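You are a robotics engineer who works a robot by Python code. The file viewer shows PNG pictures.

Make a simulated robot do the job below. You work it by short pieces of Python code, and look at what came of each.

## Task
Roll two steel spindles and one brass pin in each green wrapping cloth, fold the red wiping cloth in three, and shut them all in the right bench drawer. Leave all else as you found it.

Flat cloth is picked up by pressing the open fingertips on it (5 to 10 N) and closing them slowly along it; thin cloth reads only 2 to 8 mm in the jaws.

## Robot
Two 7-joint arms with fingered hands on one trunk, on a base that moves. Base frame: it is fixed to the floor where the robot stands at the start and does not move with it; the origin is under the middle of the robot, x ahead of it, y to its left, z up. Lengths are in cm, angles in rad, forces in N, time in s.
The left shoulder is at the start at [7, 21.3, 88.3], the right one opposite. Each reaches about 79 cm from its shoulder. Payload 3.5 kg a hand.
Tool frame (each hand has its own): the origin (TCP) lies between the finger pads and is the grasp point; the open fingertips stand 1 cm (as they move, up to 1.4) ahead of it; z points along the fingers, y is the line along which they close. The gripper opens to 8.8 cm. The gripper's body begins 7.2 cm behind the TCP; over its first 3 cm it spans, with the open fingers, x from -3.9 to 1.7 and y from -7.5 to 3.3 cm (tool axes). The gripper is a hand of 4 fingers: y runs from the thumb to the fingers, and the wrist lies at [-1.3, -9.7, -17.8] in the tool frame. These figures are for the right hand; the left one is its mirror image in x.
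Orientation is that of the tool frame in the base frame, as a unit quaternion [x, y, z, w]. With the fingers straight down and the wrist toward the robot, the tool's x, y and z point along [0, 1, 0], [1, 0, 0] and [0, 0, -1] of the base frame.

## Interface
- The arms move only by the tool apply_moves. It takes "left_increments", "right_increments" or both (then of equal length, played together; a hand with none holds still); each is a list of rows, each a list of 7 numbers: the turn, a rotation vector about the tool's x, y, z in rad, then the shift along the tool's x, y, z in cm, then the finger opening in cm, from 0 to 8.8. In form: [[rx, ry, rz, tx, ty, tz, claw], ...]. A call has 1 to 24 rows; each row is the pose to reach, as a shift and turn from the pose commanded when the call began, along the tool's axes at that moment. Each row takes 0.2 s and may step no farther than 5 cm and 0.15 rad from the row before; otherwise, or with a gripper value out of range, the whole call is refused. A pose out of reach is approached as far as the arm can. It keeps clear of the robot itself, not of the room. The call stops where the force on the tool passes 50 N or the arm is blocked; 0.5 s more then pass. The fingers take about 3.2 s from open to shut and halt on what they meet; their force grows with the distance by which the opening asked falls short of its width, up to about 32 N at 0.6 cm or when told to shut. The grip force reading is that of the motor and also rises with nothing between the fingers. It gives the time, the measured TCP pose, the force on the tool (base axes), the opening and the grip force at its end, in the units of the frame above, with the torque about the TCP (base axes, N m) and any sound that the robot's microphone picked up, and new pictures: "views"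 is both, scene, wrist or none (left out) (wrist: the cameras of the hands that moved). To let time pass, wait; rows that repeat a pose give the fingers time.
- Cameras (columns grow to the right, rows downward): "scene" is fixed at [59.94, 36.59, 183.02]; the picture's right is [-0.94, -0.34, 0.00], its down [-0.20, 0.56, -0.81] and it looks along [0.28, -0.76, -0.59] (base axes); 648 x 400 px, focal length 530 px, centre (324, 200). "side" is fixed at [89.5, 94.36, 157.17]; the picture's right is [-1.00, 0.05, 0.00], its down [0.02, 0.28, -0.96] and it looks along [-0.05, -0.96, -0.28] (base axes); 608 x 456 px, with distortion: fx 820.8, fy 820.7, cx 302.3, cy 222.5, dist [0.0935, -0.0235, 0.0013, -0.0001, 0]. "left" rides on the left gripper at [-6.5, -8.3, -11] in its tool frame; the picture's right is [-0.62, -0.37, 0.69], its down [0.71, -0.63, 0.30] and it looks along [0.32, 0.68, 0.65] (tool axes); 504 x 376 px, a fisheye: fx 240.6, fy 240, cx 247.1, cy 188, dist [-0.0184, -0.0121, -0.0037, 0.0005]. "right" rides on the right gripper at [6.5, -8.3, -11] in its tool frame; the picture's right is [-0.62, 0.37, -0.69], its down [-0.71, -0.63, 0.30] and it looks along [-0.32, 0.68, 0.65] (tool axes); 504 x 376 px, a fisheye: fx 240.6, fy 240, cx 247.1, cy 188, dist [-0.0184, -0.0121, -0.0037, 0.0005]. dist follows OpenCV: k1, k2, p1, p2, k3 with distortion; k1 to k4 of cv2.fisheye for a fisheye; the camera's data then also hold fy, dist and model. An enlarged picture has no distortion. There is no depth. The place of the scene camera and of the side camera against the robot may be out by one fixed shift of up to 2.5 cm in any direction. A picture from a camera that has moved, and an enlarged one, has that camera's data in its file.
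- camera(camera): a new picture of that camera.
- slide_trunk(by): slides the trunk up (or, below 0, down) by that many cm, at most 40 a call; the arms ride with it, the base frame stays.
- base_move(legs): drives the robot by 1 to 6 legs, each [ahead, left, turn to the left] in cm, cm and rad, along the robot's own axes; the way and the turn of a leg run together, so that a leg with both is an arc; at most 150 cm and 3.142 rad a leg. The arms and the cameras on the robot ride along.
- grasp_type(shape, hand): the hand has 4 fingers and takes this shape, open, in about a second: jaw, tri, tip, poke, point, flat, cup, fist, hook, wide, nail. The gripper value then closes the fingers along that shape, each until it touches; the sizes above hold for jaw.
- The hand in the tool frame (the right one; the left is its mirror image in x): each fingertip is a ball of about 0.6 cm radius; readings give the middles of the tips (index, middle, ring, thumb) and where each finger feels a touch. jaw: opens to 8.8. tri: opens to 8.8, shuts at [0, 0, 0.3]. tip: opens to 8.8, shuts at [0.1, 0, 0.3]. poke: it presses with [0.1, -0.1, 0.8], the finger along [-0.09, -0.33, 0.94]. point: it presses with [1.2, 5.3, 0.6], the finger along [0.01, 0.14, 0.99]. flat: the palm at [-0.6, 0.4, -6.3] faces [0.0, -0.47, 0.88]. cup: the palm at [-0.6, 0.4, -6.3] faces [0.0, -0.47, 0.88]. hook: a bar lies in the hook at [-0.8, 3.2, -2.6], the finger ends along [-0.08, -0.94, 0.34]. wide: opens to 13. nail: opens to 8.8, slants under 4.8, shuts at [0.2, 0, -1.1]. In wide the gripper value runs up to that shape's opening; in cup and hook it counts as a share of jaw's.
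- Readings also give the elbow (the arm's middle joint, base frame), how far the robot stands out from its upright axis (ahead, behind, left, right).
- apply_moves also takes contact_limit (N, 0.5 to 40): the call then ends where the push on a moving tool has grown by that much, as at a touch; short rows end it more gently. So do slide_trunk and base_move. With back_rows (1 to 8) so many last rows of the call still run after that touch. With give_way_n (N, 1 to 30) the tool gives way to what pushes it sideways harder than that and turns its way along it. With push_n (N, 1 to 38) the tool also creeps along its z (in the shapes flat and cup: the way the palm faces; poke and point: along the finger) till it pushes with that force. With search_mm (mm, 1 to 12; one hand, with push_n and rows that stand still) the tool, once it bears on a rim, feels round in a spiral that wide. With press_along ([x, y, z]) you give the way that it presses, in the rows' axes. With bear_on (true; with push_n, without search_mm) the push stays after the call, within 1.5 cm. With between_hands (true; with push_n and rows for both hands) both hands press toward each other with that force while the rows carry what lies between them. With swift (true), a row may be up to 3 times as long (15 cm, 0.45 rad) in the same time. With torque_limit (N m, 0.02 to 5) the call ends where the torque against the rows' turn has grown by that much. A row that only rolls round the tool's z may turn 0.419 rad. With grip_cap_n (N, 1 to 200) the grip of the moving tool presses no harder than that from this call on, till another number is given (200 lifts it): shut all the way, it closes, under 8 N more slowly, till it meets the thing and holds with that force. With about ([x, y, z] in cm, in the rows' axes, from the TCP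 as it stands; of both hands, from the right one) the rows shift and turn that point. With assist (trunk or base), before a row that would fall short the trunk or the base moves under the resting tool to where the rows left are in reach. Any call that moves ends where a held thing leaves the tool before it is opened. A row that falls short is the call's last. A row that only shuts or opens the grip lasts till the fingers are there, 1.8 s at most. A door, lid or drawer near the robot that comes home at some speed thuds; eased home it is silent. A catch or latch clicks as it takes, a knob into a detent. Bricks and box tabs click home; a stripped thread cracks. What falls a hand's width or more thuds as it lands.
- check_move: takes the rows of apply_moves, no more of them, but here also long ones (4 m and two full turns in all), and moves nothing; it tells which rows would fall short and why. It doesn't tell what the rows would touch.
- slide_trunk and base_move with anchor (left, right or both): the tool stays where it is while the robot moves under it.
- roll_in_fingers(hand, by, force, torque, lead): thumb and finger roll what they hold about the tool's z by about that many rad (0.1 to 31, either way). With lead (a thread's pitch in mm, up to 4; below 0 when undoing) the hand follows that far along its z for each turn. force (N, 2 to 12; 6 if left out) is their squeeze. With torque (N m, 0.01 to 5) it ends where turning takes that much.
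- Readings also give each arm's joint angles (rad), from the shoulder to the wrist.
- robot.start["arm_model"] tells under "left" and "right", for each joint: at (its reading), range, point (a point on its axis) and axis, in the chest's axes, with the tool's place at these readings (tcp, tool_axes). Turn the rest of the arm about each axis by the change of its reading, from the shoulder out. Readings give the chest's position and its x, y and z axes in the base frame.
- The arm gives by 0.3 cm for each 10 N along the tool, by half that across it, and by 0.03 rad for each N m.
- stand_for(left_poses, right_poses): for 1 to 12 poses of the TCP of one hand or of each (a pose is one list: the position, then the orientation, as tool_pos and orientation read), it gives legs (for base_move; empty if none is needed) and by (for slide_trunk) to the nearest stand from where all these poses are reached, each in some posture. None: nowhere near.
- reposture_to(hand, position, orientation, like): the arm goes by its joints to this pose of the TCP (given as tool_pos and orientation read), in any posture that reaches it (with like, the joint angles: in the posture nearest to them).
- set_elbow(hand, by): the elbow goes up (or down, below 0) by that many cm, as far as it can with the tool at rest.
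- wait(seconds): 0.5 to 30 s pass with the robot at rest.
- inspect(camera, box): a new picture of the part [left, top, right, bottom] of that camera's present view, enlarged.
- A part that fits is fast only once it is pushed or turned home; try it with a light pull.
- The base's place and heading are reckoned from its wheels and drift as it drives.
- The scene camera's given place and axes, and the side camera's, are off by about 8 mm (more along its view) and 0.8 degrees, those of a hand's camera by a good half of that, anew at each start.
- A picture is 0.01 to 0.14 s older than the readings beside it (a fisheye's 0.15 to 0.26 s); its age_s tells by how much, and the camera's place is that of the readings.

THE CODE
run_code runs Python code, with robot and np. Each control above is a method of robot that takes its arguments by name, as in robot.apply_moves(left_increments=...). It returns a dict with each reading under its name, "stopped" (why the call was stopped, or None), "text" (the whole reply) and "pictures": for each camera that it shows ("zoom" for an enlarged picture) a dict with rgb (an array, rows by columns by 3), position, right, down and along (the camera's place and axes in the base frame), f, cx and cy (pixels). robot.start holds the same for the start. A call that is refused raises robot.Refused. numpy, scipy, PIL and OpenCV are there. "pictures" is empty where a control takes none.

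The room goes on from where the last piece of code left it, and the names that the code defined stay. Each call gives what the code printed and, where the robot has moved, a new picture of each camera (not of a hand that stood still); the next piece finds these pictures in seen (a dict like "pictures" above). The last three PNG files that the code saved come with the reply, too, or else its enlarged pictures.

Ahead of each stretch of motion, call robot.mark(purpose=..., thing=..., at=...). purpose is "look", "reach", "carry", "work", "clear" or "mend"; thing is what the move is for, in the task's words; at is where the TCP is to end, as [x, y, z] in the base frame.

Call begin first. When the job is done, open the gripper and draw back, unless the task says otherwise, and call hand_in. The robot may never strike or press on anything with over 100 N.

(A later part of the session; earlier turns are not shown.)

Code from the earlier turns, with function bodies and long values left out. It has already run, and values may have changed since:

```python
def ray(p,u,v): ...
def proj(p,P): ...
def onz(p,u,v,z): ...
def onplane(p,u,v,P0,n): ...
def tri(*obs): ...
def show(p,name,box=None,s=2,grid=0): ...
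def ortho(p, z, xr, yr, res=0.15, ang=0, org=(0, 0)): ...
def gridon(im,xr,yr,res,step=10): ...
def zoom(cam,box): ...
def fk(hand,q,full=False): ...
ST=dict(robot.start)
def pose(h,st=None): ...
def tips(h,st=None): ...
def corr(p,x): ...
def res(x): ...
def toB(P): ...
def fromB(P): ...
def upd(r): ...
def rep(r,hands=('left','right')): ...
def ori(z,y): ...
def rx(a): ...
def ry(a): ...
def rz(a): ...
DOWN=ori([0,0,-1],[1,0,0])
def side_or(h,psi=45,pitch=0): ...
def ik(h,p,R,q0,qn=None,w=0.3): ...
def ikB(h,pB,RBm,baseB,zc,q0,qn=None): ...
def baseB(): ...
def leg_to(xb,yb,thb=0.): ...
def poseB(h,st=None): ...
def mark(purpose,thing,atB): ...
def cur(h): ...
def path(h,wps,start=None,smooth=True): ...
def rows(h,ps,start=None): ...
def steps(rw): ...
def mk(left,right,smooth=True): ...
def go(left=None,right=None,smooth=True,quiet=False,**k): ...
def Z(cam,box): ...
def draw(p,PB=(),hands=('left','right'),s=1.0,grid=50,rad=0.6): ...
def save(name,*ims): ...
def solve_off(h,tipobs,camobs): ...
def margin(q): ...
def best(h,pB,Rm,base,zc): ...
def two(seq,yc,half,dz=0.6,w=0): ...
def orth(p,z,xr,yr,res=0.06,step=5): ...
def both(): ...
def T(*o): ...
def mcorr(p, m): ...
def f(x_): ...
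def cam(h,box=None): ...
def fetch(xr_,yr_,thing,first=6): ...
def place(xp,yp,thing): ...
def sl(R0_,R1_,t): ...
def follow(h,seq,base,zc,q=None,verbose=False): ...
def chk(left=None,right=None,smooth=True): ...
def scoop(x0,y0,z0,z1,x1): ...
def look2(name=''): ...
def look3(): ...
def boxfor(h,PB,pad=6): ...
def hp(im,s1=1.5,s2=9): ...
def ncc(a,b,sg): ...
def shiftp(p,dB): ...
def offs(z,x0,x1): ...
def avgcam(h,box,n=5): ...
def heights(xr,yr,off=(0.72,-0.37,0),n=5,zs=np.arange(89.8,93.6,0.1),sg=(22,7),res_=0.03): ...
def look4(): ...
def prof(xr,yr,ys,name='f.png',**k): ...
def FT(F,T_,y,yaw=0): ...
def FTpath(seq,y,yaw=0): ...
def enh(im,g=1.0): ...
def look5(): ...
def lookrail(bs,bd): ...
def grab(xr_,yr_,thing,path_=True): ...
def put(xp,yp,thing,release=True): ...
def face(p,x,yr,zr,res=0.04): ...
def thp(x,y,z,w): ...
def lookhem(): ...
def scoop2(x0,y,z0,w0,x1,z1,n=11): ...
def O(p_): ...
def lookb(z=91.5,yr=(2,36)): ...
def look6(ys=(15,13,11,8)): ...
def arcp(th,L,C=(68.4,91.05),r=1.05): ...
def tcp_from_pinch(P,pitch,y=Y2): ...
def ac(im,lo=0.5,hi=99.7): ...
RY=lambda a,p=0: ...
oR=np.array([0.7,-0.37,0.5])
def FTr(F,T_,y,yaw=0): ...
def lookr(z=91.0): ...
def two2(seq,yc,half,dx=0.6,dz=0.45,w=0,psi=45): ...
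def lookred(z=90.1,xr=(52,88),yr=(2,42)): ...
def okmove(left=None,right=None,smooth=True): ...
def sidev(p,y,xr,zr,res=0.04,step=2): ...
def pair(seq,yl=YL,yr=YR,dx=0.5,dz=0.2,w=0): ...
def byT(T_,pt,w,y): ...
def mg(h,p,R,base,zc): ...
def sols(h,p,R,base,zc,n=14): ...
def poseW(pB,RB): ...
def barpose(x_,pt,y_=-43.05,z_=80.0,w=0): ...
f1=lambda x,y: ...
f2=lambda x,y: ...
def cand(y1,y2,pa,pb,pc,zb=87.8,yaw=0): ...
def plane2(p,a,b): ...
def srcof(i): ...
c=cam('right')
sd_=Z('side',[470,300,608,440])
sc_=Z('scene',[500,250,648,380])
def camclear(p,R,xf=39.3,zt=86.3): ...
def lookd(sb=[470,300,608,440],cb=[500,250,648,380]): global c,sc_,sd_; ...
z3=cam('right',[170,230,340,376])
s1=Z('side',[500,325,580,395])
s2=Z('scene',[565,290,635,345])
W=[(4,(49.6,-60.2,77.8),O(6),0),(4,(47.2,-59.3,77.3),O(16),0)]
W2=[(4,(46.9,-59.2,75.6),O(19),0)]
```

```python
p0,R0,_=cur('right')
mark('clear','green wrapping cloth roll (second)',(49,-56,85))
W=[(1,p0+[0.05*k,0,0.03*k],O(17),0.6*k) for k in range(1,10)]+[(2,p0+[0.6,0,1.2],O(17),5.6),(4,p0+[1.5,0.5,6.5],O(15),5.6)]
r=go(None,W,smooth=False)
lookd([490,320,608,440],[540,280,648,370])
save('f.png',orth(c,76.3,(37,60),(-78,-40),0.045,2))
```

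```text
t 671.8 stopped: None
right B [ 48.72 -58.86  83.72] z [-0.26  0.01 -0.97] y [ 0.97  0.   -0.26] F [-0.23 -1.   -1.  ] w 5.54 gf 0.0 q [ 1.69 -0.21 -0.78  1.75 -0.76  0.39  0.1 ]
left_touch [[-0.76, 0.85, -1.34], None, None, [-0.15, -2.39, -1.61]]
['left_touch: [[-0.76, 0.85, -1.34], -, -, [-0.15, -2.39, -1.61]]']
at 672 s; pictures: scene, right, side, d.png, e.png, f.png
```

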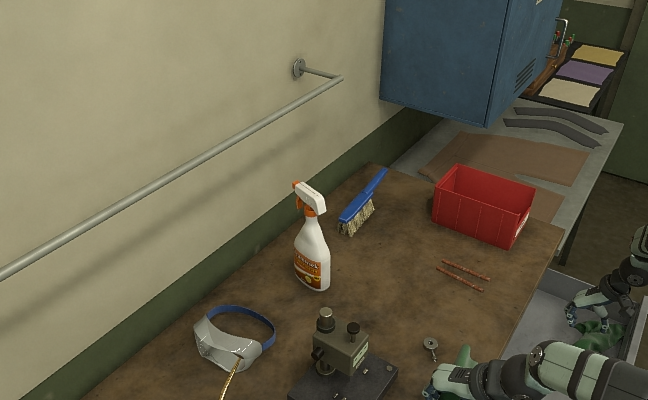

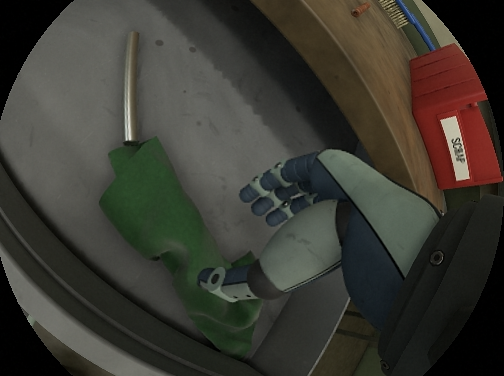

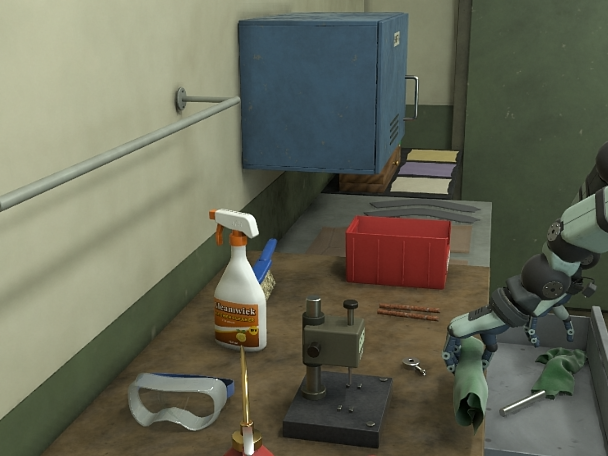

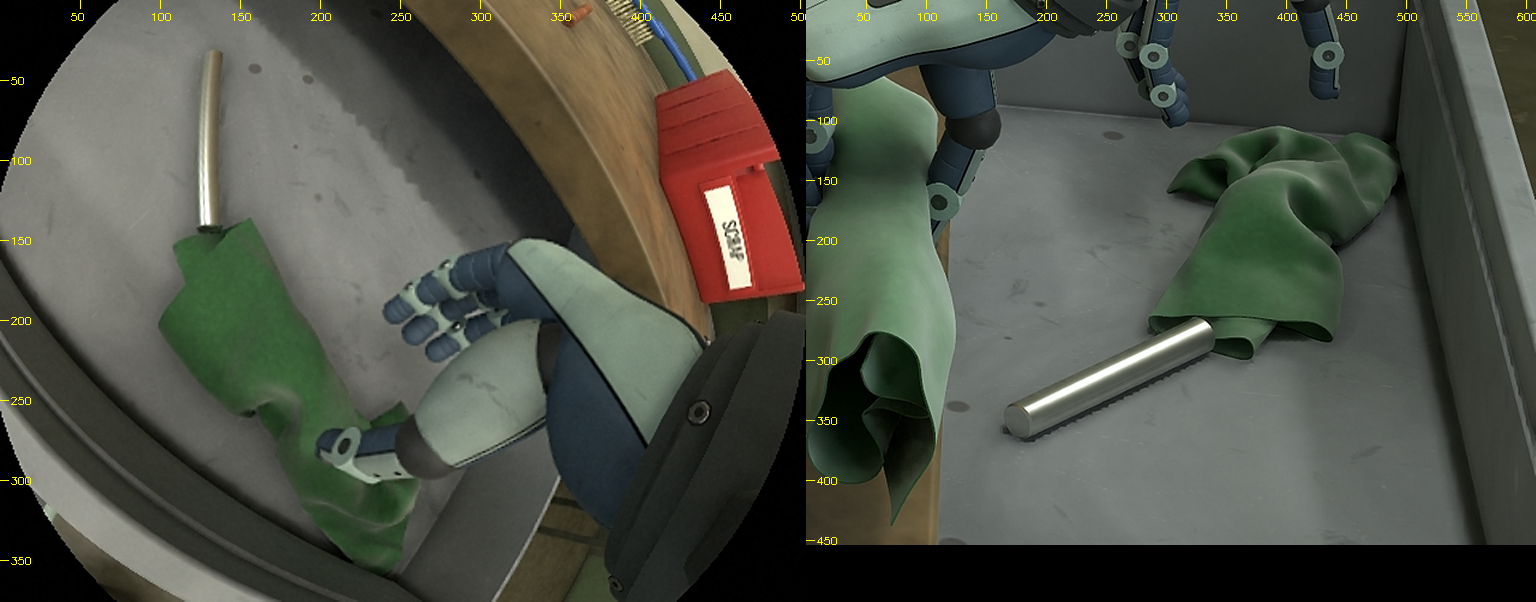

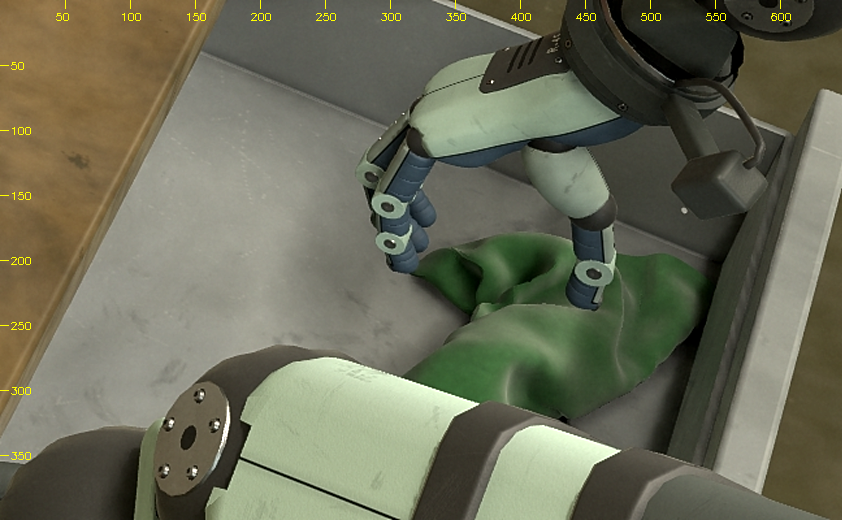

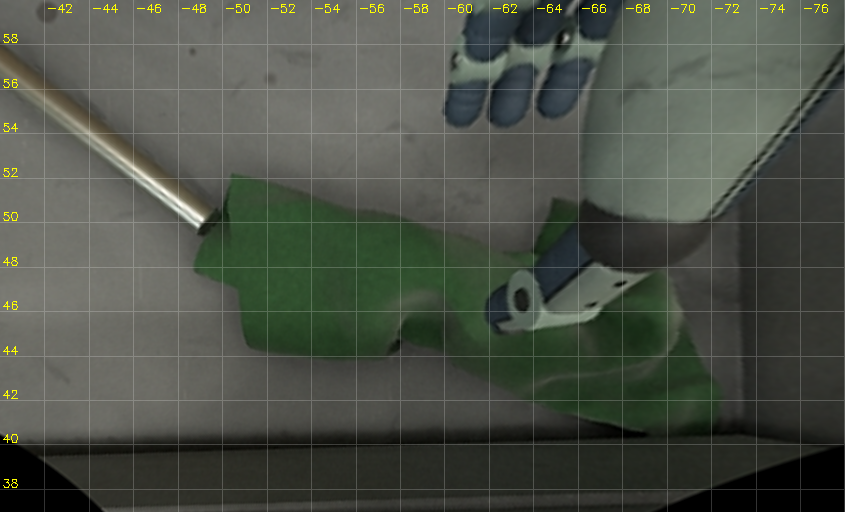

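```python
z3=cam('right',[70,20,200,160]); save('d.png',ac(draw(z3,s=1.6,hands=())))
for z_ in (75.4,75.7,76.0):
    a_,b_=toB(onz(c,133,33,z_)),toB(onz(c,130.5,141,z_)); print(a_,b_,np.linalg.norm(a_-b_),(a_+b_)/2,np.degrees(np.arctan2(*(a_-b_)[:2])))
```

```text
[ 58.42 -38.73  75.4 ] [ 50.36 -49.13  75.4 ] 13.155687729345706 [ 54.39 -43.93  75.4 ] 37.777069271051246
[ 58.21 -38.92  75.7 ] [ 50.26 -49.18  75.7 ] 12.968817165008414 [ 54.24 -44.05  75.7 ] 37.77706927105125
[ 58.   -39.12  76.  ] [ 50.17 -49.22  76.  ] 12.781946600671118 [ 54.08 -44.17  76.  ] 37.7770692710512
at 672 s; pictures: d.png
```

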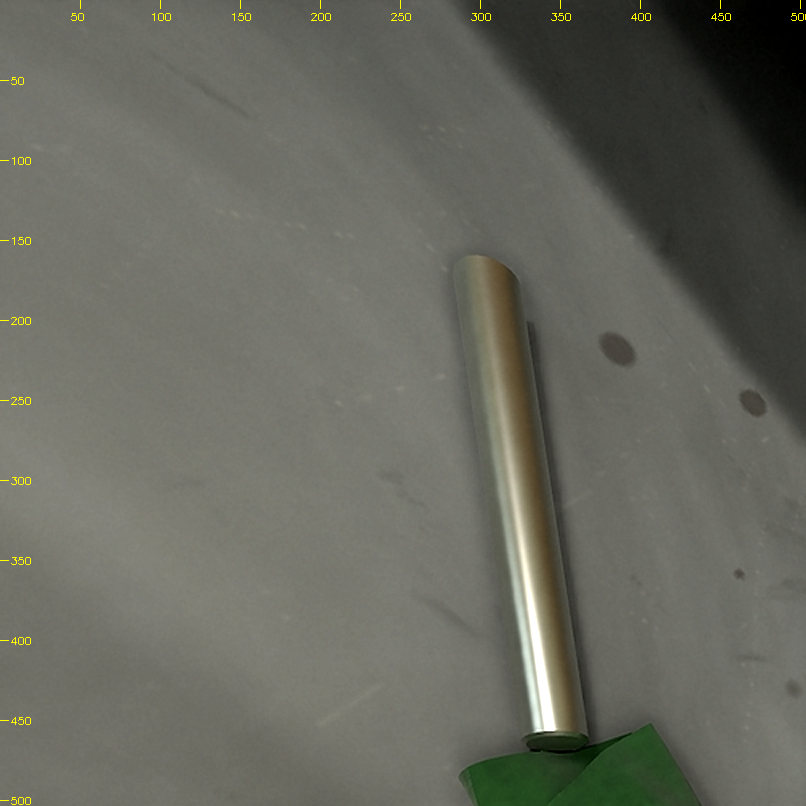

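```python
Rs=RY(-38); G=np.array([54.1,-44.25,0])+0.25*Rs[:,0]
mark('mend','steel spindle',(G[0],G[1],75.8))
W=[(5,(53,-48,83),RY(-25,5),3.6),(4,(G[0],G[1],77.6),Rs,3.6)]
if okmove(None,W):
    r=go(None,W)
z3=cam('right',[150,140,330,340]); save('d.png',ac(draw(z3,s=1.6,hands=('right',),PB=[(54.1,-44.25,75.7)])))
c=cam('right'); save('e.png',orth(c,75.7,(44,64),(-56,-32),0.04,2))
```

```text
t 674.8 stopped: None
right B [ 54.36 -43.95  77.65] z [ 0.  0. -1.] y [ 0.79 -0.61  0.  ] F [-0.61 -1.12 -1.2 ] w 3.64 gf 0.1 q [ 1.59 -0.21  0.22  1.44  0.71  0.28  0.89]
left_touch [[-0.64, 0.83, -1.4], None, None, [-0.23, -2.38, -1.64]]
['left_touch: [[-0.64, 0.83, -1.4], -, -, [-0.23, -2.38, -1.64]]']
at 675 s; pictures: scene, right, side, d.png, e.png
```

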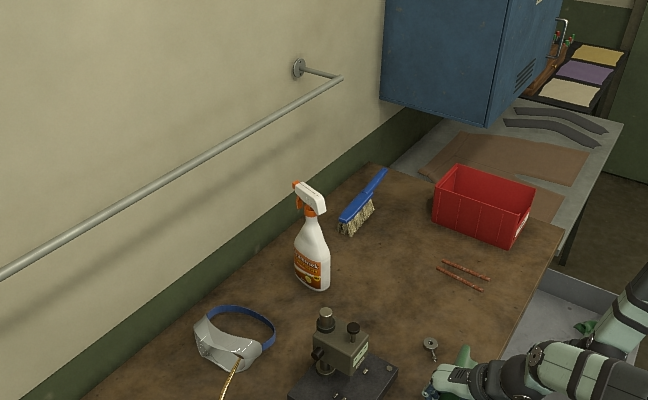

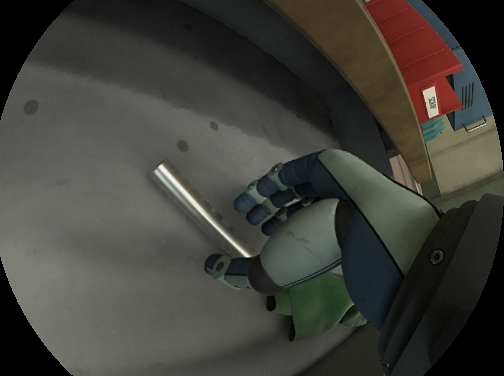

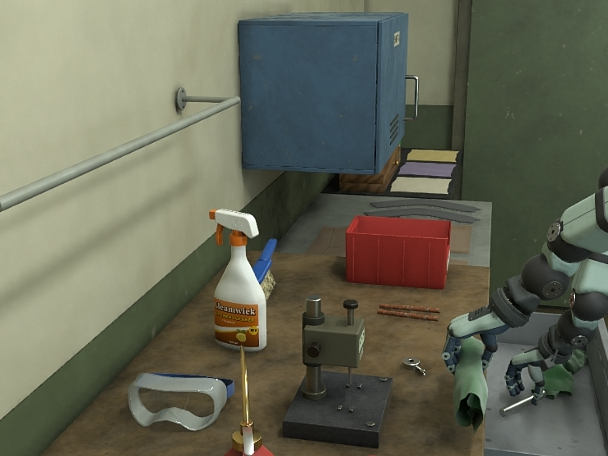

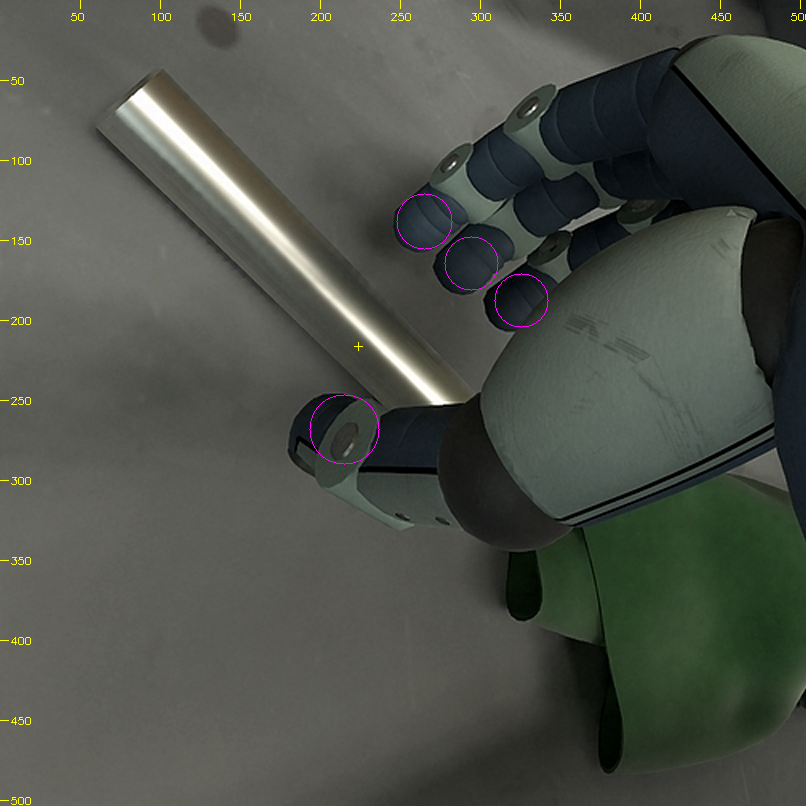

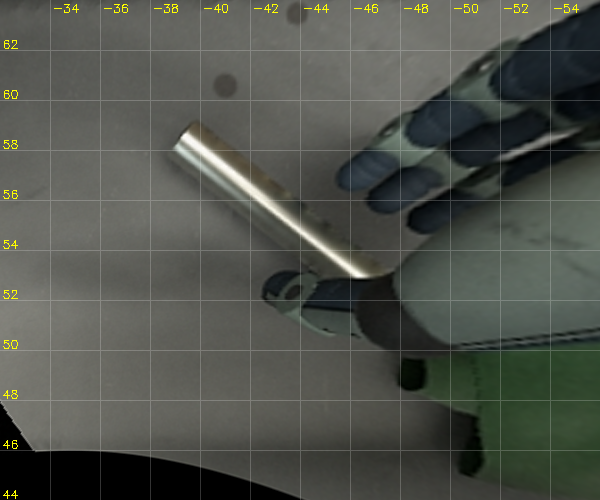

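```python
mark('mend','steel spindle',(54.65,-44.15,75.8))
r=go(None,[(6,(54.65,-44.15,75.2),Rs,3.6)],smooth=False,contact_limit=2.5)
p0=cur('right')[0]
r=go(None,[(1,p0+[0,0,0.12],Rs,0),(1,None,None,0),(1,None,None,0)],smooth=False,grip_cap_n=14)
print(ST['right_fingertips'])
z3=cam('right',[150,140,330,340]); save('d.png',ac(draw(z3,s=1.2,hands=('right',))))
```

```text
t 676.5 stopped: stopped in row 6 (right hand): the force on the tool changed by as much as was asked; the commanded pose now lies on the row's line, as far along as the tool got
right B [ 54.51 -44.1   75.96] z [ 0.  0. -1.] y [ 0.79 -0.61  0.  ] F [-0.3  -1.13 -0.5 ] w 3.71 gf 0.0 q [ 1.53 -0.22  0.2   1.36  0.69  0.28  0.87]
left_touch [[-0.72, 0.9, -1.4], None, None, [-0.18, -2.43, -1.66]]
['left_touch: [[-0.72, 0.9, -1.4], -, -, [-0.18, -2.43, -1.66]]']
t 677.7 stopped: None
right B [ 54.56 -44.12  76.12] z [-0.01 -0.   -1.  ] y [ 0.79 -0.62 -0.  ] F [-0.75 -1.36 -0.4 ] w 1.5 gf 0.1 q [ 1.54 -0.22  0.2   1.36  0.7   0.26  0.86]
left_touch [[-0.67, 0.94, -1.38], None, None, [-0.21, -2.46, -1.62]]
right_touch [[0.48, 0.71, 0.29], [-0.98, 0.69, 0.3], None, [0.01, -0.87, 0.22]]
['left_touch: [[-0.67, 0.94, -1.38], -, -, [-0.21, -2.46, -1.62]]', 'right_touch: [[0.48, 0.71, 0.29], [-0.98, 0.69, 0.3], -, [0.01, -0.87, 0.22]]']
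[[0.5, 1.2, 0.24], [-0.92, 1.2, 0.3], [-2.33, 1.14, 0.07], [0.02, -1.49, 0.33]]
at 678 s; pictures: scene, right, side, d.png
```

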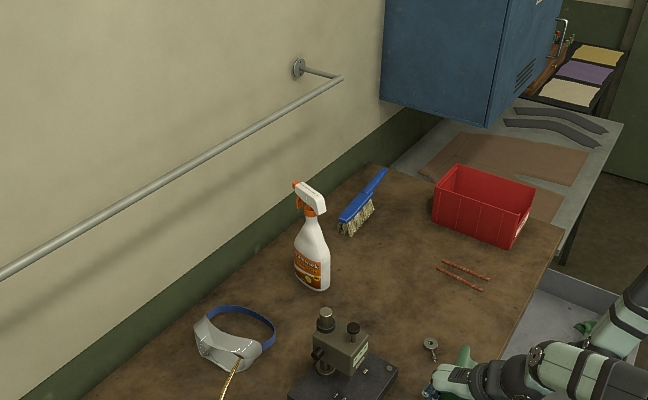

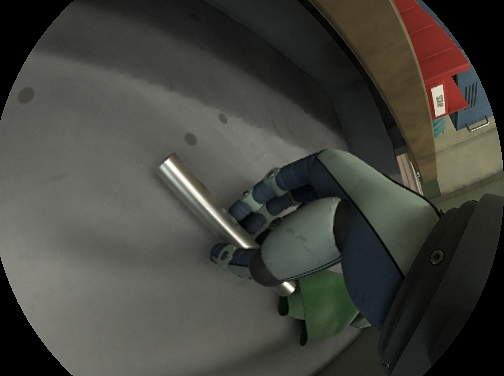

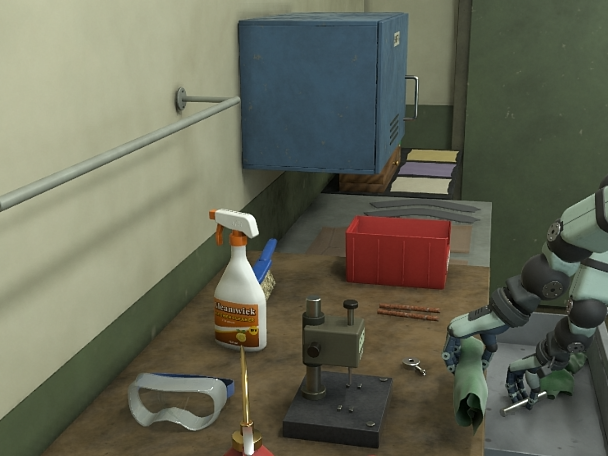

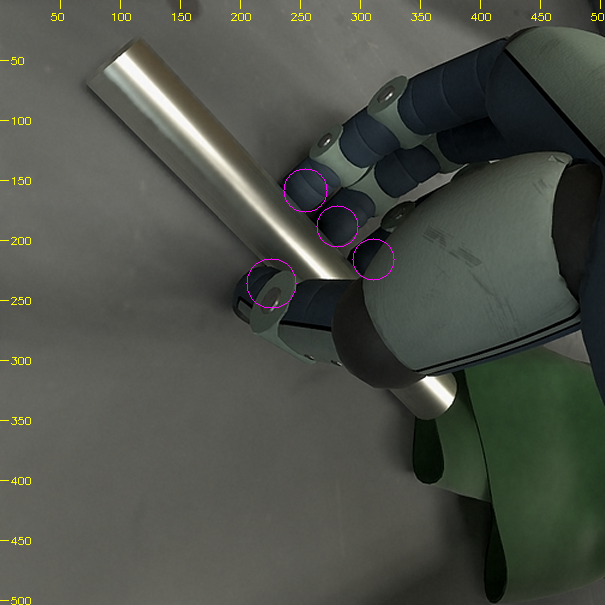

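```python
r=go(None,[(1,None,None,0)],grip_cap_n=14)
p0=cur('right')[0]
mark('carry','green wrapping cloth roll (first)',(54.5,-29,86))
Rw=[(3,p0+[0,0,3],Rs,0),(7,(54,-51,89),RY(-15),0),(8,(55,-54,96),RY(0),0)]
Lw=[(3,(62.5,-9.5,98.7),O(-6),0),(7,(54.5,-21,97),O(-13),0),(4,(53.8,-28,92),O(-18),0),(4,(54.5,-29,85.5),O(-22),0)]
if ST['right_grip_force']>8 and okmove(Lw,Rw):
    r=go(Lw,Rw)
b=cam('left'); c=cam('right'); sd_=Z('side',[470,320,608,456])
save('d.png',ac(draw(b,s=1.4,hands=())),ac(draw(c,s=1.4,hands=())))
save('e.png',ac(draw(sd_,s=1.4,hands=())))
```

```text
t 678.4 stopped: None
right B [ 54.55 -44.11  76.11] z [-0.01 -0.   -1.  ] y [ 0.79 -0.62 -0.  ] F [-0.63 -1.43 -0.8 ] w 1.26 gf 13.6 q [ 1.54 -0.22  0.2   1.36  0.7   0.26  0.86]
left_touch [[-0.75, 0.96, -1.43], None, None, [-0.18, -2.44, -1.56]]
right_touch [[0.45, 0.84, 0.29], [-1.0, 0.73, 0.3], [-2.25, 0.57, 0.14], [0.05, -0.83, 0.2]]
['left_touch: [[-0.75, 0.96, -1.43], -, -, [-0.18, -2.44, -1.56]]', 'right_touch: [[0.45, 0.84, 0.29], [-1.0, 0.73, 0.3], [-2.25, 0.57, 0.14], [0.05, -0.83, 0.2]]']
t 683.1 stopped: None
left B [ 54.41 -29.06  85.52] z [ 0.37  0.   -0.93] y [ 0.93 -0.    0.37] F [ 0.62  0.39 -6.  ] w 0.85 gf 31.7 q [ 1.52 -0.21  0.75  1.52  1.07  1.02  0.35]
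right B [ 54.9  -54.06  95.88] z [-0.  0. -1.] y [ 1. -0. -0.] F [-0.1  -1.07 -2.6 ] w 1.09 gf 13.6 q [ 2.26  0.14 -0.16  1.99 -0.16  0.37 -0.2 ]
left_touch [[-0.66, 0.81, -1.25], None, [2.27, 0.57, -0.41], [-0.21, -2.37, -1.67]]
right_touch [[0.42, 0.81, 0.23], [-0.85, 0.7, 0.27], [-2.3, 0.59, 0.16], [-0.03, -0.99, 0.21]]
['left_touch: [[-0.66, 0.81, -1.25], -, [2.27, 0.57, -0.41], [-0.21, -2.37, -1.67]]', 'right_touch: [[0.42, 0.81, 0.23], [-0.85, 0.7, 0.27], [-2.3, 0.59, 0.16], [-0.03, -0.99, 0.21]]']
at 683 s; pictures: scene, right, left, side, d.png, e.png
```

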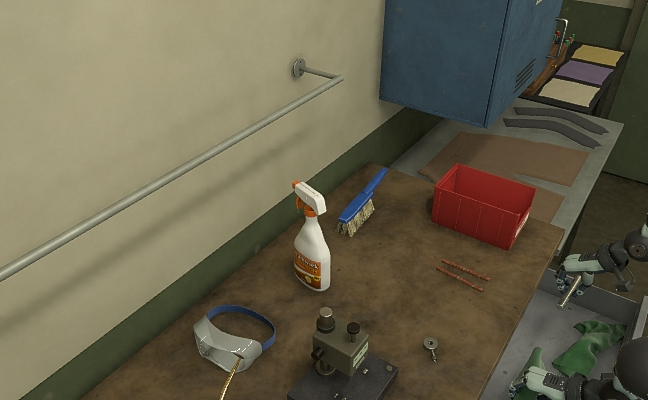

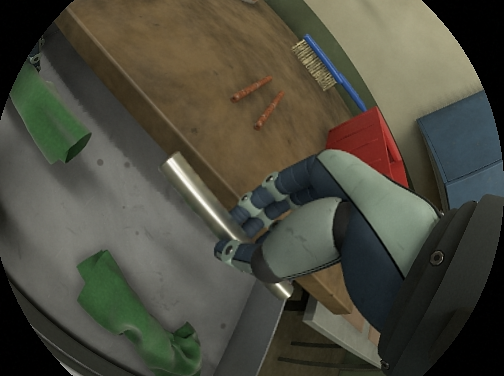

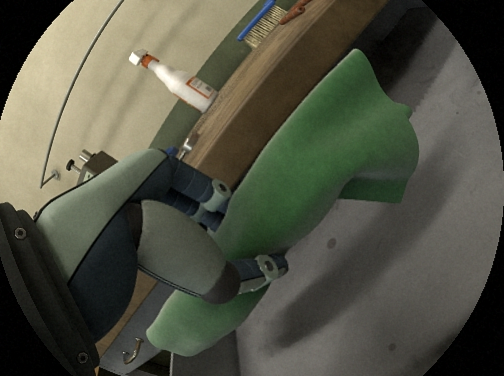

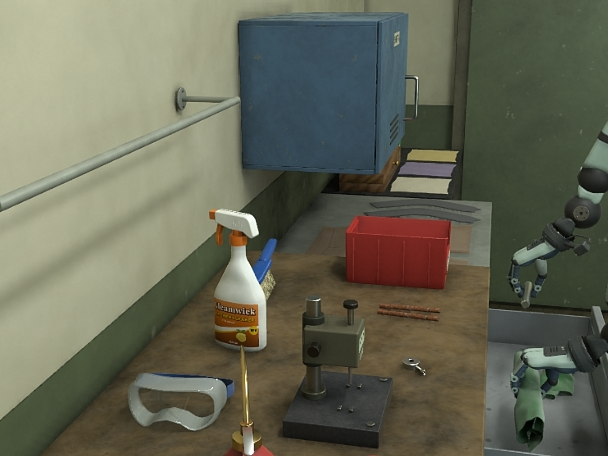

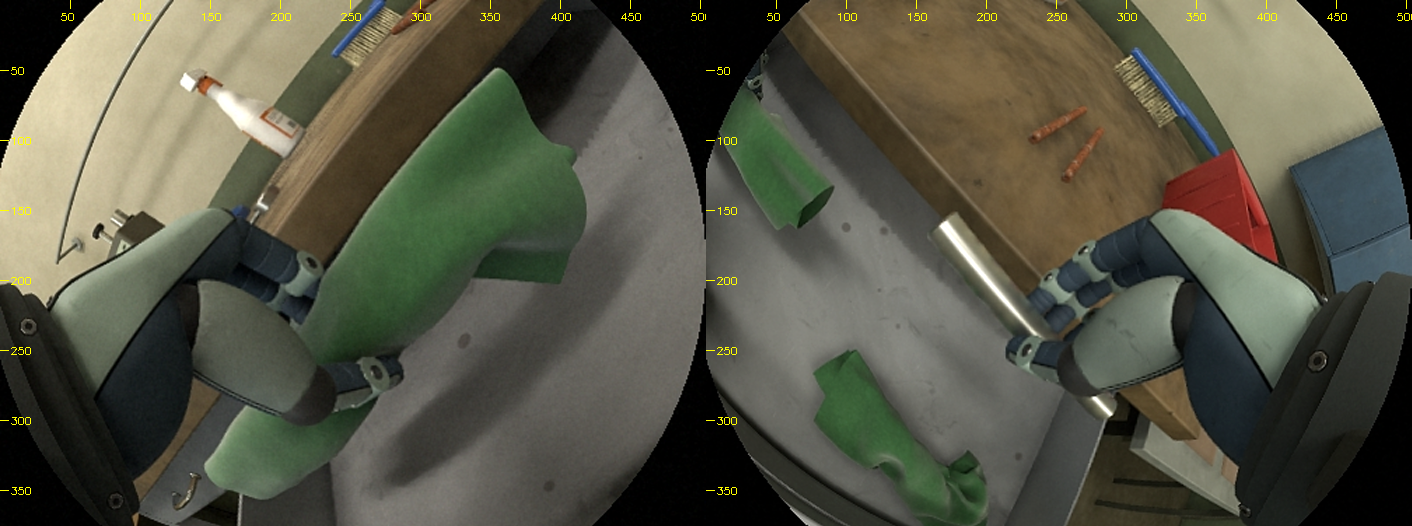

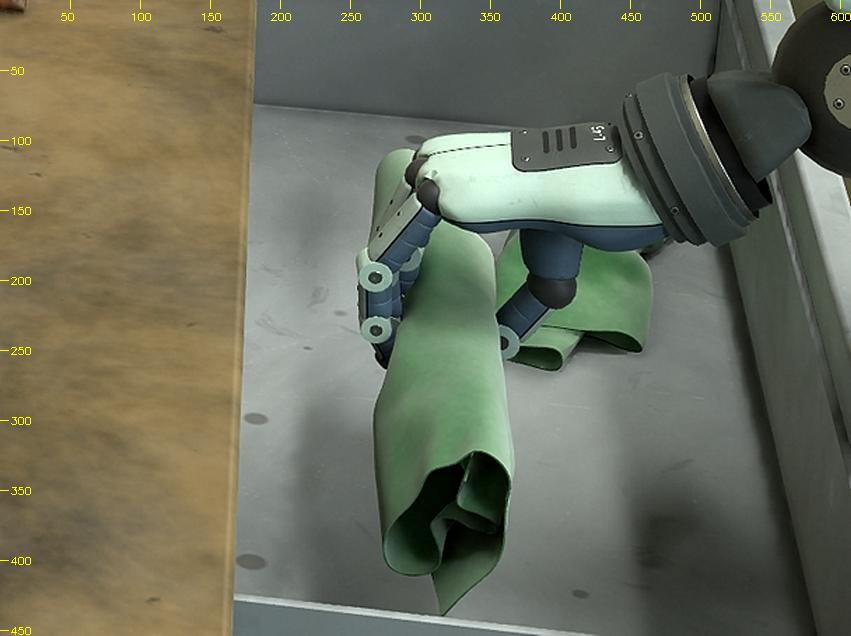

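```python
print(cur('left'),cur('right'),ST['time'])
b=cam('left'); c=cam('right'); s1=Z('side',[495,250,565,320]); s2=Z('scene',[545,250,625,320]); s3=Z('scene',[495,335,585,400])
save('d.png',ac(draw(s1,s=1.0,hands=())),ac(draw(s2,s=1.0,hands=())))
save('e.png',ac(draw(s3,s=1.0,hands=())),ac(draw(cam('right',[0,50,130,180]),s=1.0,hands=())))
print('tail corner right', T((b,400,202),(shiftp(c,-oR),52,163)))
print('left tip',toB(onplane(sd_,316,438,fromB([0,-17.5,0]),fromB([0,1,0]))))
print('wall',toB(onz(b,240,350,74.5)),toB(onz(b,236,330,74.5)))
```

```text
(array([ 54.41, -29.06,  85.52]), array([[ 0.  ,  0.93,  0.37],
       [ 1.  , -0.  ,  0.  ],
       [ 0.  ,  0.37, -0.93]]), 0.85) (array([ 54.9 , -54.06,  95.88]), array([[ 0.,  1., -0.],
       [ 1., -0.,  0.],
       [ 0., -0., -1.]]), 1.09) 683.1
tail corner right (array([ 53.94, -37.23,  78.08]), [0.65, 0.65])
left tip [ 52.57 -17.5   80.39]
wall [ 55.2  -13.03  74.5 ] [ 58.46 -12.57  74.5 ]
at 683 s; pictures: d.png, e.png
```

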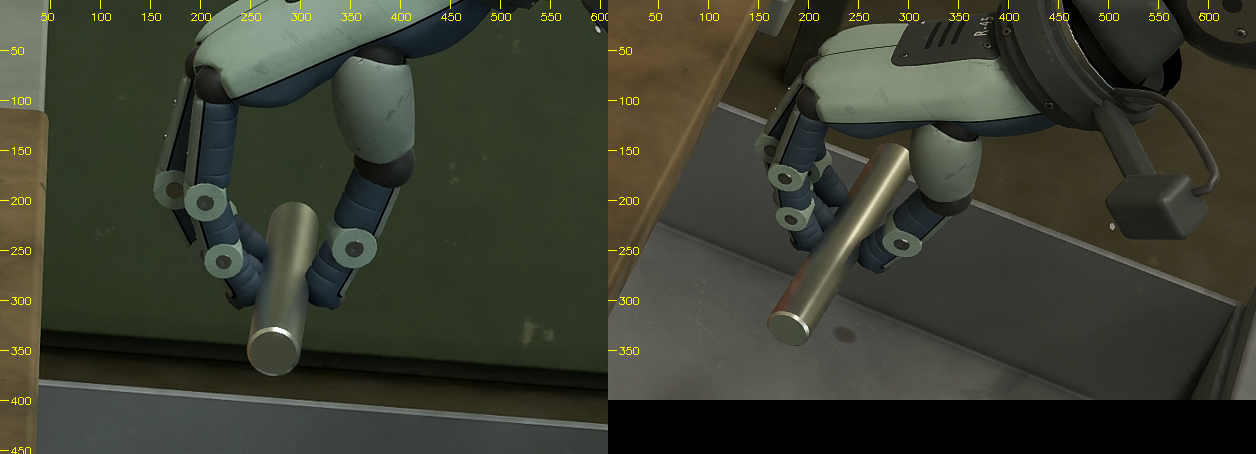

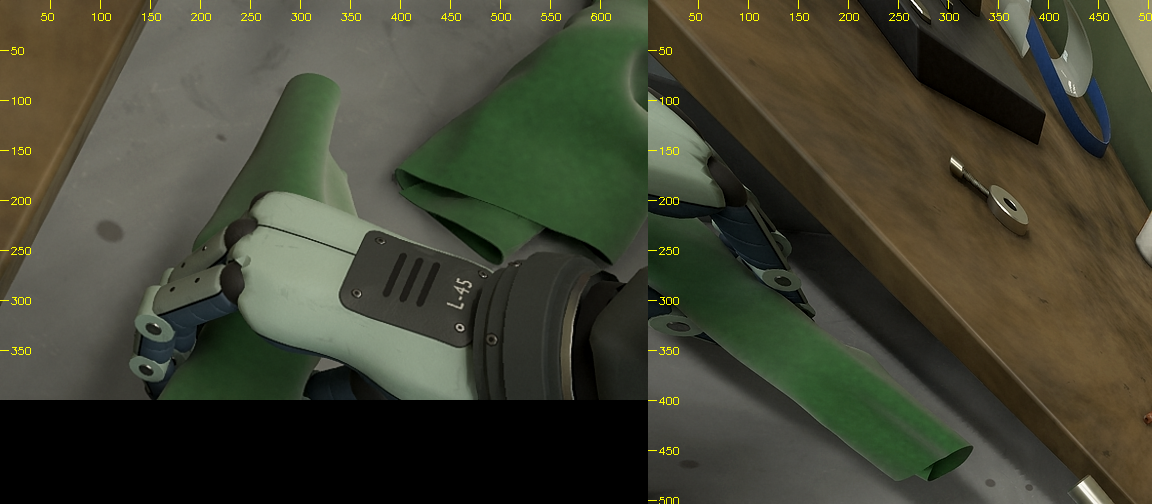

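```python
mark('carry','green wrapping cloth roll (first)',(54,-29,75.5))
W=[(4,(56.7,-29.05,82.3),O(-26),0),(4,(55.8,-29,79.0),O(-20),0),(4,(54.3,-28.9,76.7),O(-11),0)]
W2=[(5,(53.9,-28.9,75.0),O(-7),0)]
print([camclear(p,R,38.3,85.8) for p,R,w in path('left',W+W2)])
if okmove(W+W2):
    r=go(W)
    b=cam('left'); sd_=Z('side',[470,340,608,456])
    r=go(W2,smooth=False,contact_limit=7)
b=cam('left'); c=cam('right'); sd_=Z('side',[470,340,608,456])
save('d.png',ac(draw(b,s=1.4,hands=())),ac(draw(sd_,s=1.2,hands=())))
save('e.png',ac(draw(cam('right',[0,60,150,220]),s=1.2,hands=())))
```

```text
[5.7, 4.9, 4.1, 3.4, 3.2, 2.9, 2.6, 2.4, 2.4, 2.2, 2.2, 2.3, 2.2, 2.3, 2.3, 2.4, 2.5]
t 686.2 stopped: None
left B [ 54.35 -28.93  76.71] z [ 0.19  0.   -0.98] y [0.98 0.   0.19] F [ 0.89  0.16 -5.8 ] w 0.82 gf 31.8 q [ 1.36 -0.21  0.64  1.26  0.68  0.81  0.02]
left_touch [[-0.72, 0.89, -1.46], None, [2.26, 0.47, -0.51], [-0.2, -2.34, -1.67]]
right_touch [[0.48, 0.72, 0.23], [-0.91, 0.67, 0.25], [-2.33, 0.6, 0.19], [0.06, -0.96, 0.21]]
['left_touch: [[-0.72, 0.89, -1.46], -, [2.26, 0.47, -0.51], [-0.2, -2.34, -1.67]]', 'right_touch: [[0.48, 0.72, 0.23], [-0.91, 0.67, 0.25], [-2.33, 0.6, 0.19], [0.06, -0.96, 0.21]]']
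t 687.6 stopped: stopped in row 4 (left hand): the force on the tool changed by as much as was asked; the commanded pose now lies on the row's line, as far along as the tool got
left B [ 54.15 -28.91  76.  ] z [ 0.15 -0.   -0.99] y [0.99 0.   0.15] F [ 0.48  0.14 -5.2 ] w 0.82 gf 31.9 q [ 1.36 -0.2   0.64  1.24  0.66  0.76  0.  ]
left_touch [[-0.72, 0.95, -1.34], None, [2.36, 0.49, -0.5], [-0.19, -2.4, -1.73]]
right_touch [[0.4, 0.65, 0.31], [-0.94, 0.7, 0.3], [-2.26, 0.66, 0.21], [-0.01, -0.87, 0.11]]
['left_touch: [[-0.72, 0.95, -1.34], -, [2.36, 0.49, -0.5], [-0.19, -2.4, -1.73]]', 'right_touch: [[0.4, 0.65, 0.31], [-0.94, 0.7, 0.3], [-2.26, 0.66, 0.21], [-0.01, -0.87, 0.11]]']
at 688 s; pictures: scene, left, side, d.png, e.png
```

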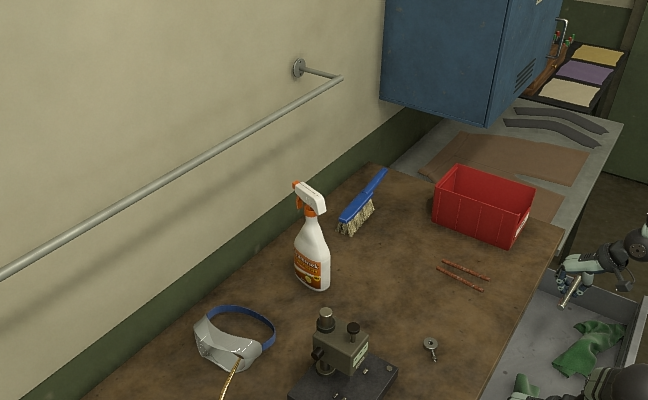

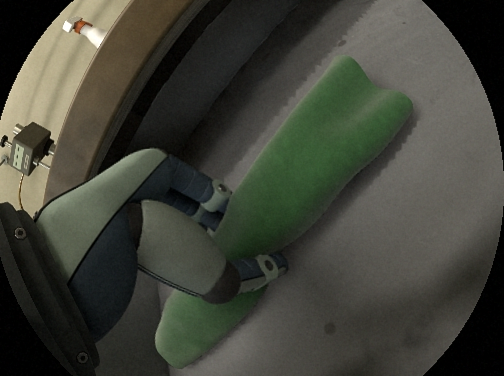

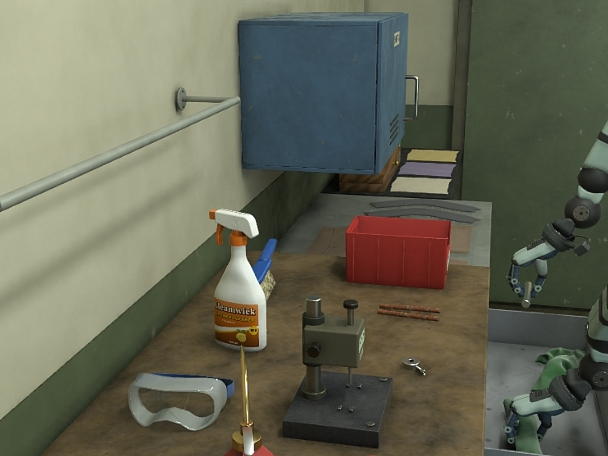

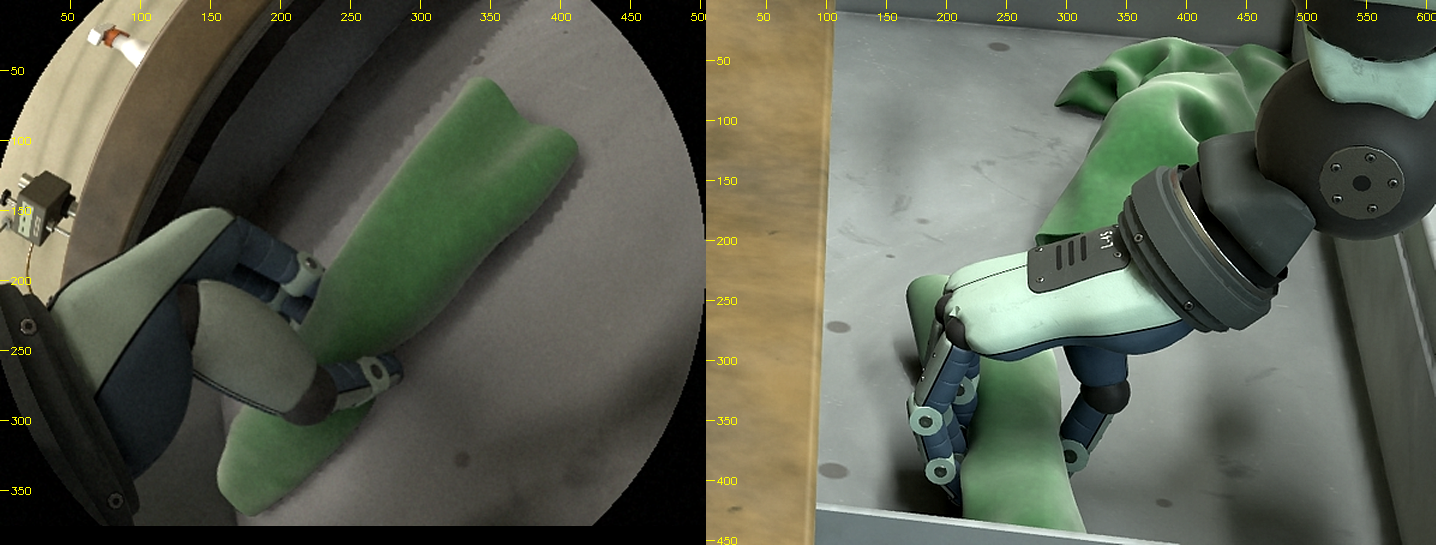

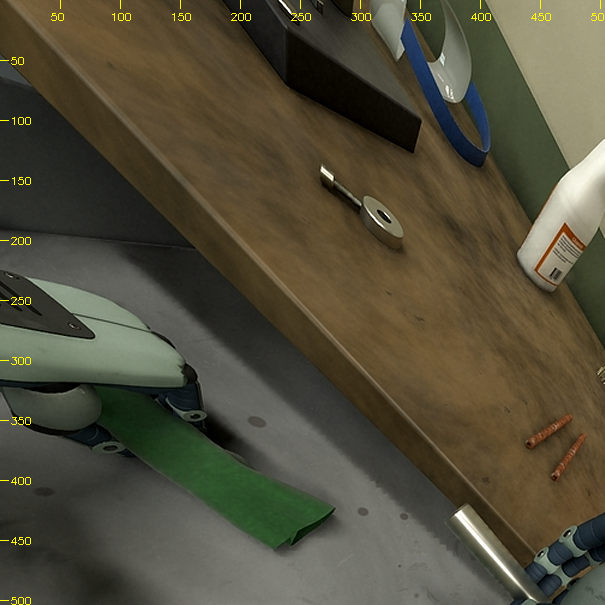

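```python
p0,R0,_=cur('left')
mark('clear','green wrapping cloth roll (first)',(52.5,-27,88))
W=[(1,p0+[0,0,-0.02*min(k,5)],sl(R0,O(-3),k/12),0.8+k*(6.6-0.8)/12) for k in range(1,13)]+[(1,p0+[0,0,0.4],O(-3),6.6),(3,p0+[-0.2,0,4.2],O(-5),6.6),(4,(52.5,-27,88),O(-5),6.0)]
r=go(W,smooth=False)
b=cam('left'); c=cam('right'); sd_=Z('side',[470,340,608,456])
save('d.png',ac(draw(b,s=1.4,hands=())),ac(draw(sd_,s=1.2,hands=())))
save('e.png',ac(orth(b,76.3,(40,62),(-46,-10),0.045,2)))
```

```text
t 692.2 stopped: None
left B [ 52.53 -26.98  88.03] z [ 0.09  0.   -1.  ] y [1.   0.   0.09] F [ 0.66  0.61 -0.2 ] w 5.88 gf 0.1 q [ 1.71 -0.06  0.83  1.7   0.95  0.67  0.2 ]
right_touch [[0.47, 0.7, 0.37], [-0.89, 0.67, 0.2], [-2.23, 0.65, 0.24], [-0.01, -0.93, 0.22]]
['right_touch: [[0.47, 0.7, 0.37], [-0.89, 0.67, 0.2], [-2.23, 0.65, 0.24], [-0.01, -0.93, 0.22]]']
at 692 s; pictures: scene, left, side, d.png, e.png
```

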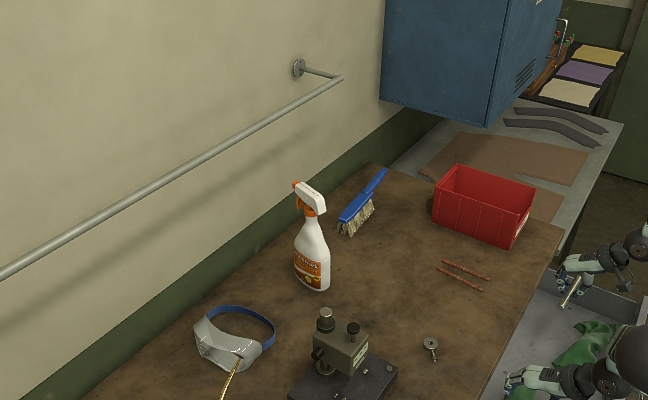

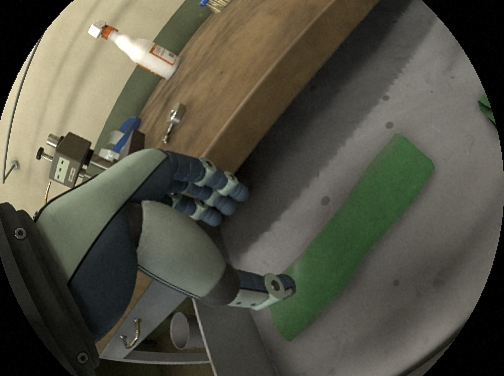

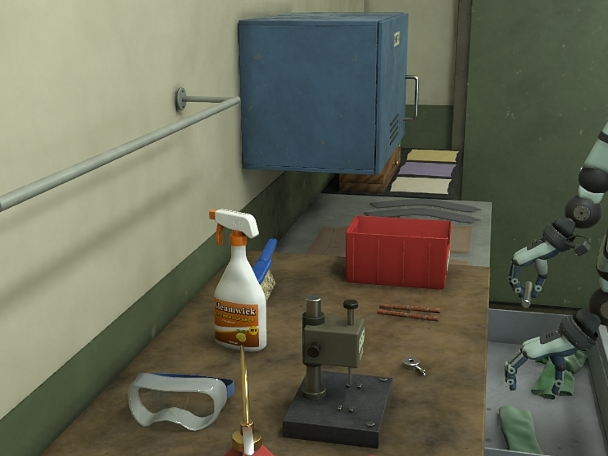

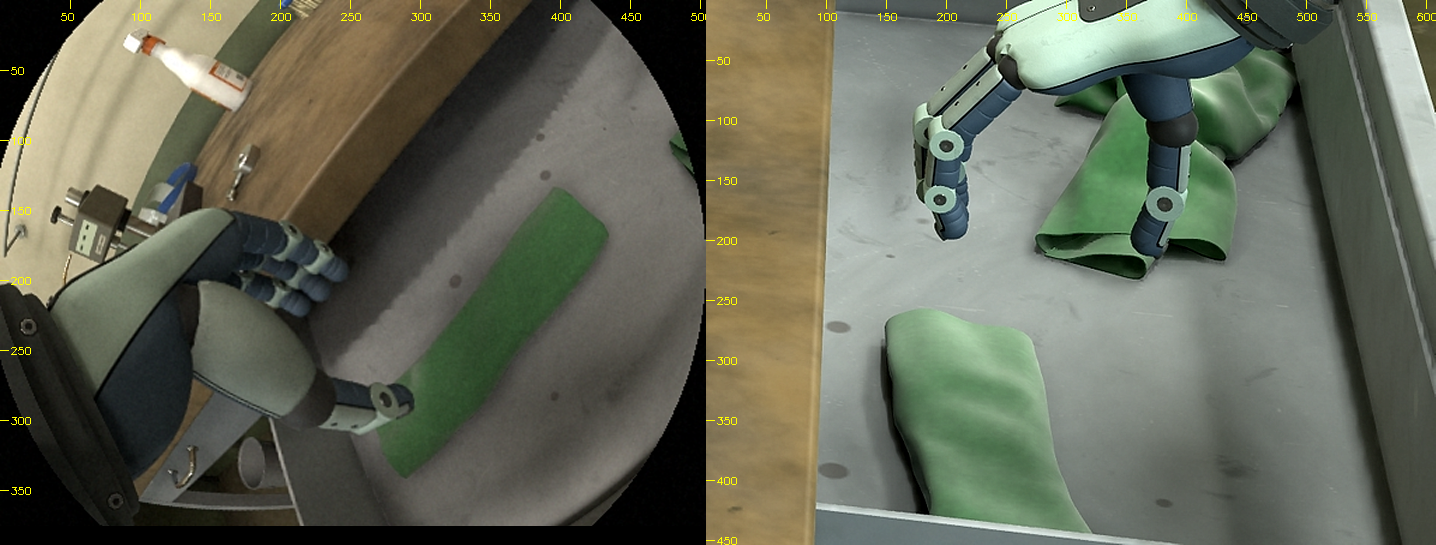

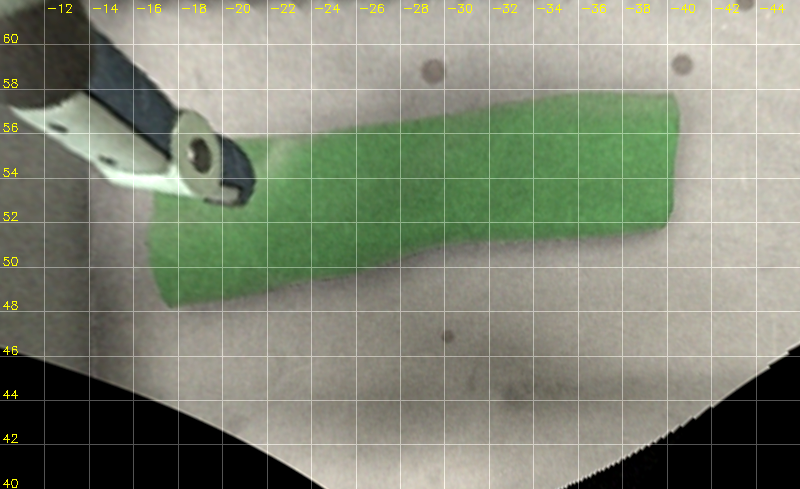

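```python
mark('reach','red wiping cloth',(70,30.6,100))
Lw=[(4,(53.5,-24,96),O(-3),5.0),(5,(64,-17.9,100),DOWN,5.0)]
Rw=[(4,(57,-54,96.5),DOWN,0),(5,(63,-53.5,96),DOWN,0)]
r=go(Lw,Rw)
mark('carry','steel spindle',(68,-5,96))
r=upd(robot.base_move(legs=[leg_to(8,21)])); rep(r); print(baseB())
b,c=lookred(90.3,(52,88),(-14,42))
```

```text
t 695.1 stopped: None
left B [ 64.11 -17.95  99.87] z [ 0. -0. -1.] y [ 1.   -0.01  0.  ] F [0.36 0.21 0.2 ] w 4.9 gf 0.0 q [ 1.97  0.25  0.85  1.51  0.77  0.2  -0.3 ]
right B [ 63.07 -53.48  95.98] z [-0.  0. -1.] y [ 1. -0. -0.] F [-0.46 -0.55 -2.8 ] w 1.16 gf 14.0 q [ 2.14  0.11 -0.11  1.63 -0.12  0.14 -0.11]
right_touch [[0.47, 0.75, 0.32], [-0.83, 0.71, 0.3], [-2.26, 0.61, 0.19], [0.05, -0.93, 0.14]]
['right_touch: [[0.47, 0.75, 0.32], [-0.83, 0.71, 0.3], [-2.26, 0.61, 0.19], [0.05, -0.93, 0.14]]']
t 698.6 stopped: None
left B [69.29 30.58 99.84] z [ 0.   -0.01 -1.  ] y [ 1.   -0.01  0.  ] F [0.99 0.18 0.1 ] w 4.9 gf 0.0 q [ 1.97  0.25  0.85  1.51  0.77  0.2  -0.3 ]
right B [68.13 -4.95 96.  ] z [ 0.  0. -1.] y [ 1.   -0.01  0.  ] F [-0.58 -1.21 -3.1 ] w 1.16 gf 14.4 q [ 2.14  0.11 -0.11  1.63 -0.12  0.14 -0.11]
right_touch [[0.45, 0.8, 0.3], [-0.88, 0.82, 0.27], [-2.28, 0.64, 0.12], [0.0, -0.84, 0.2]]
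[ 8.12 21.16  0.  ]
at 699 s; pictures: scene, right, left, side, d.png, e.png
```

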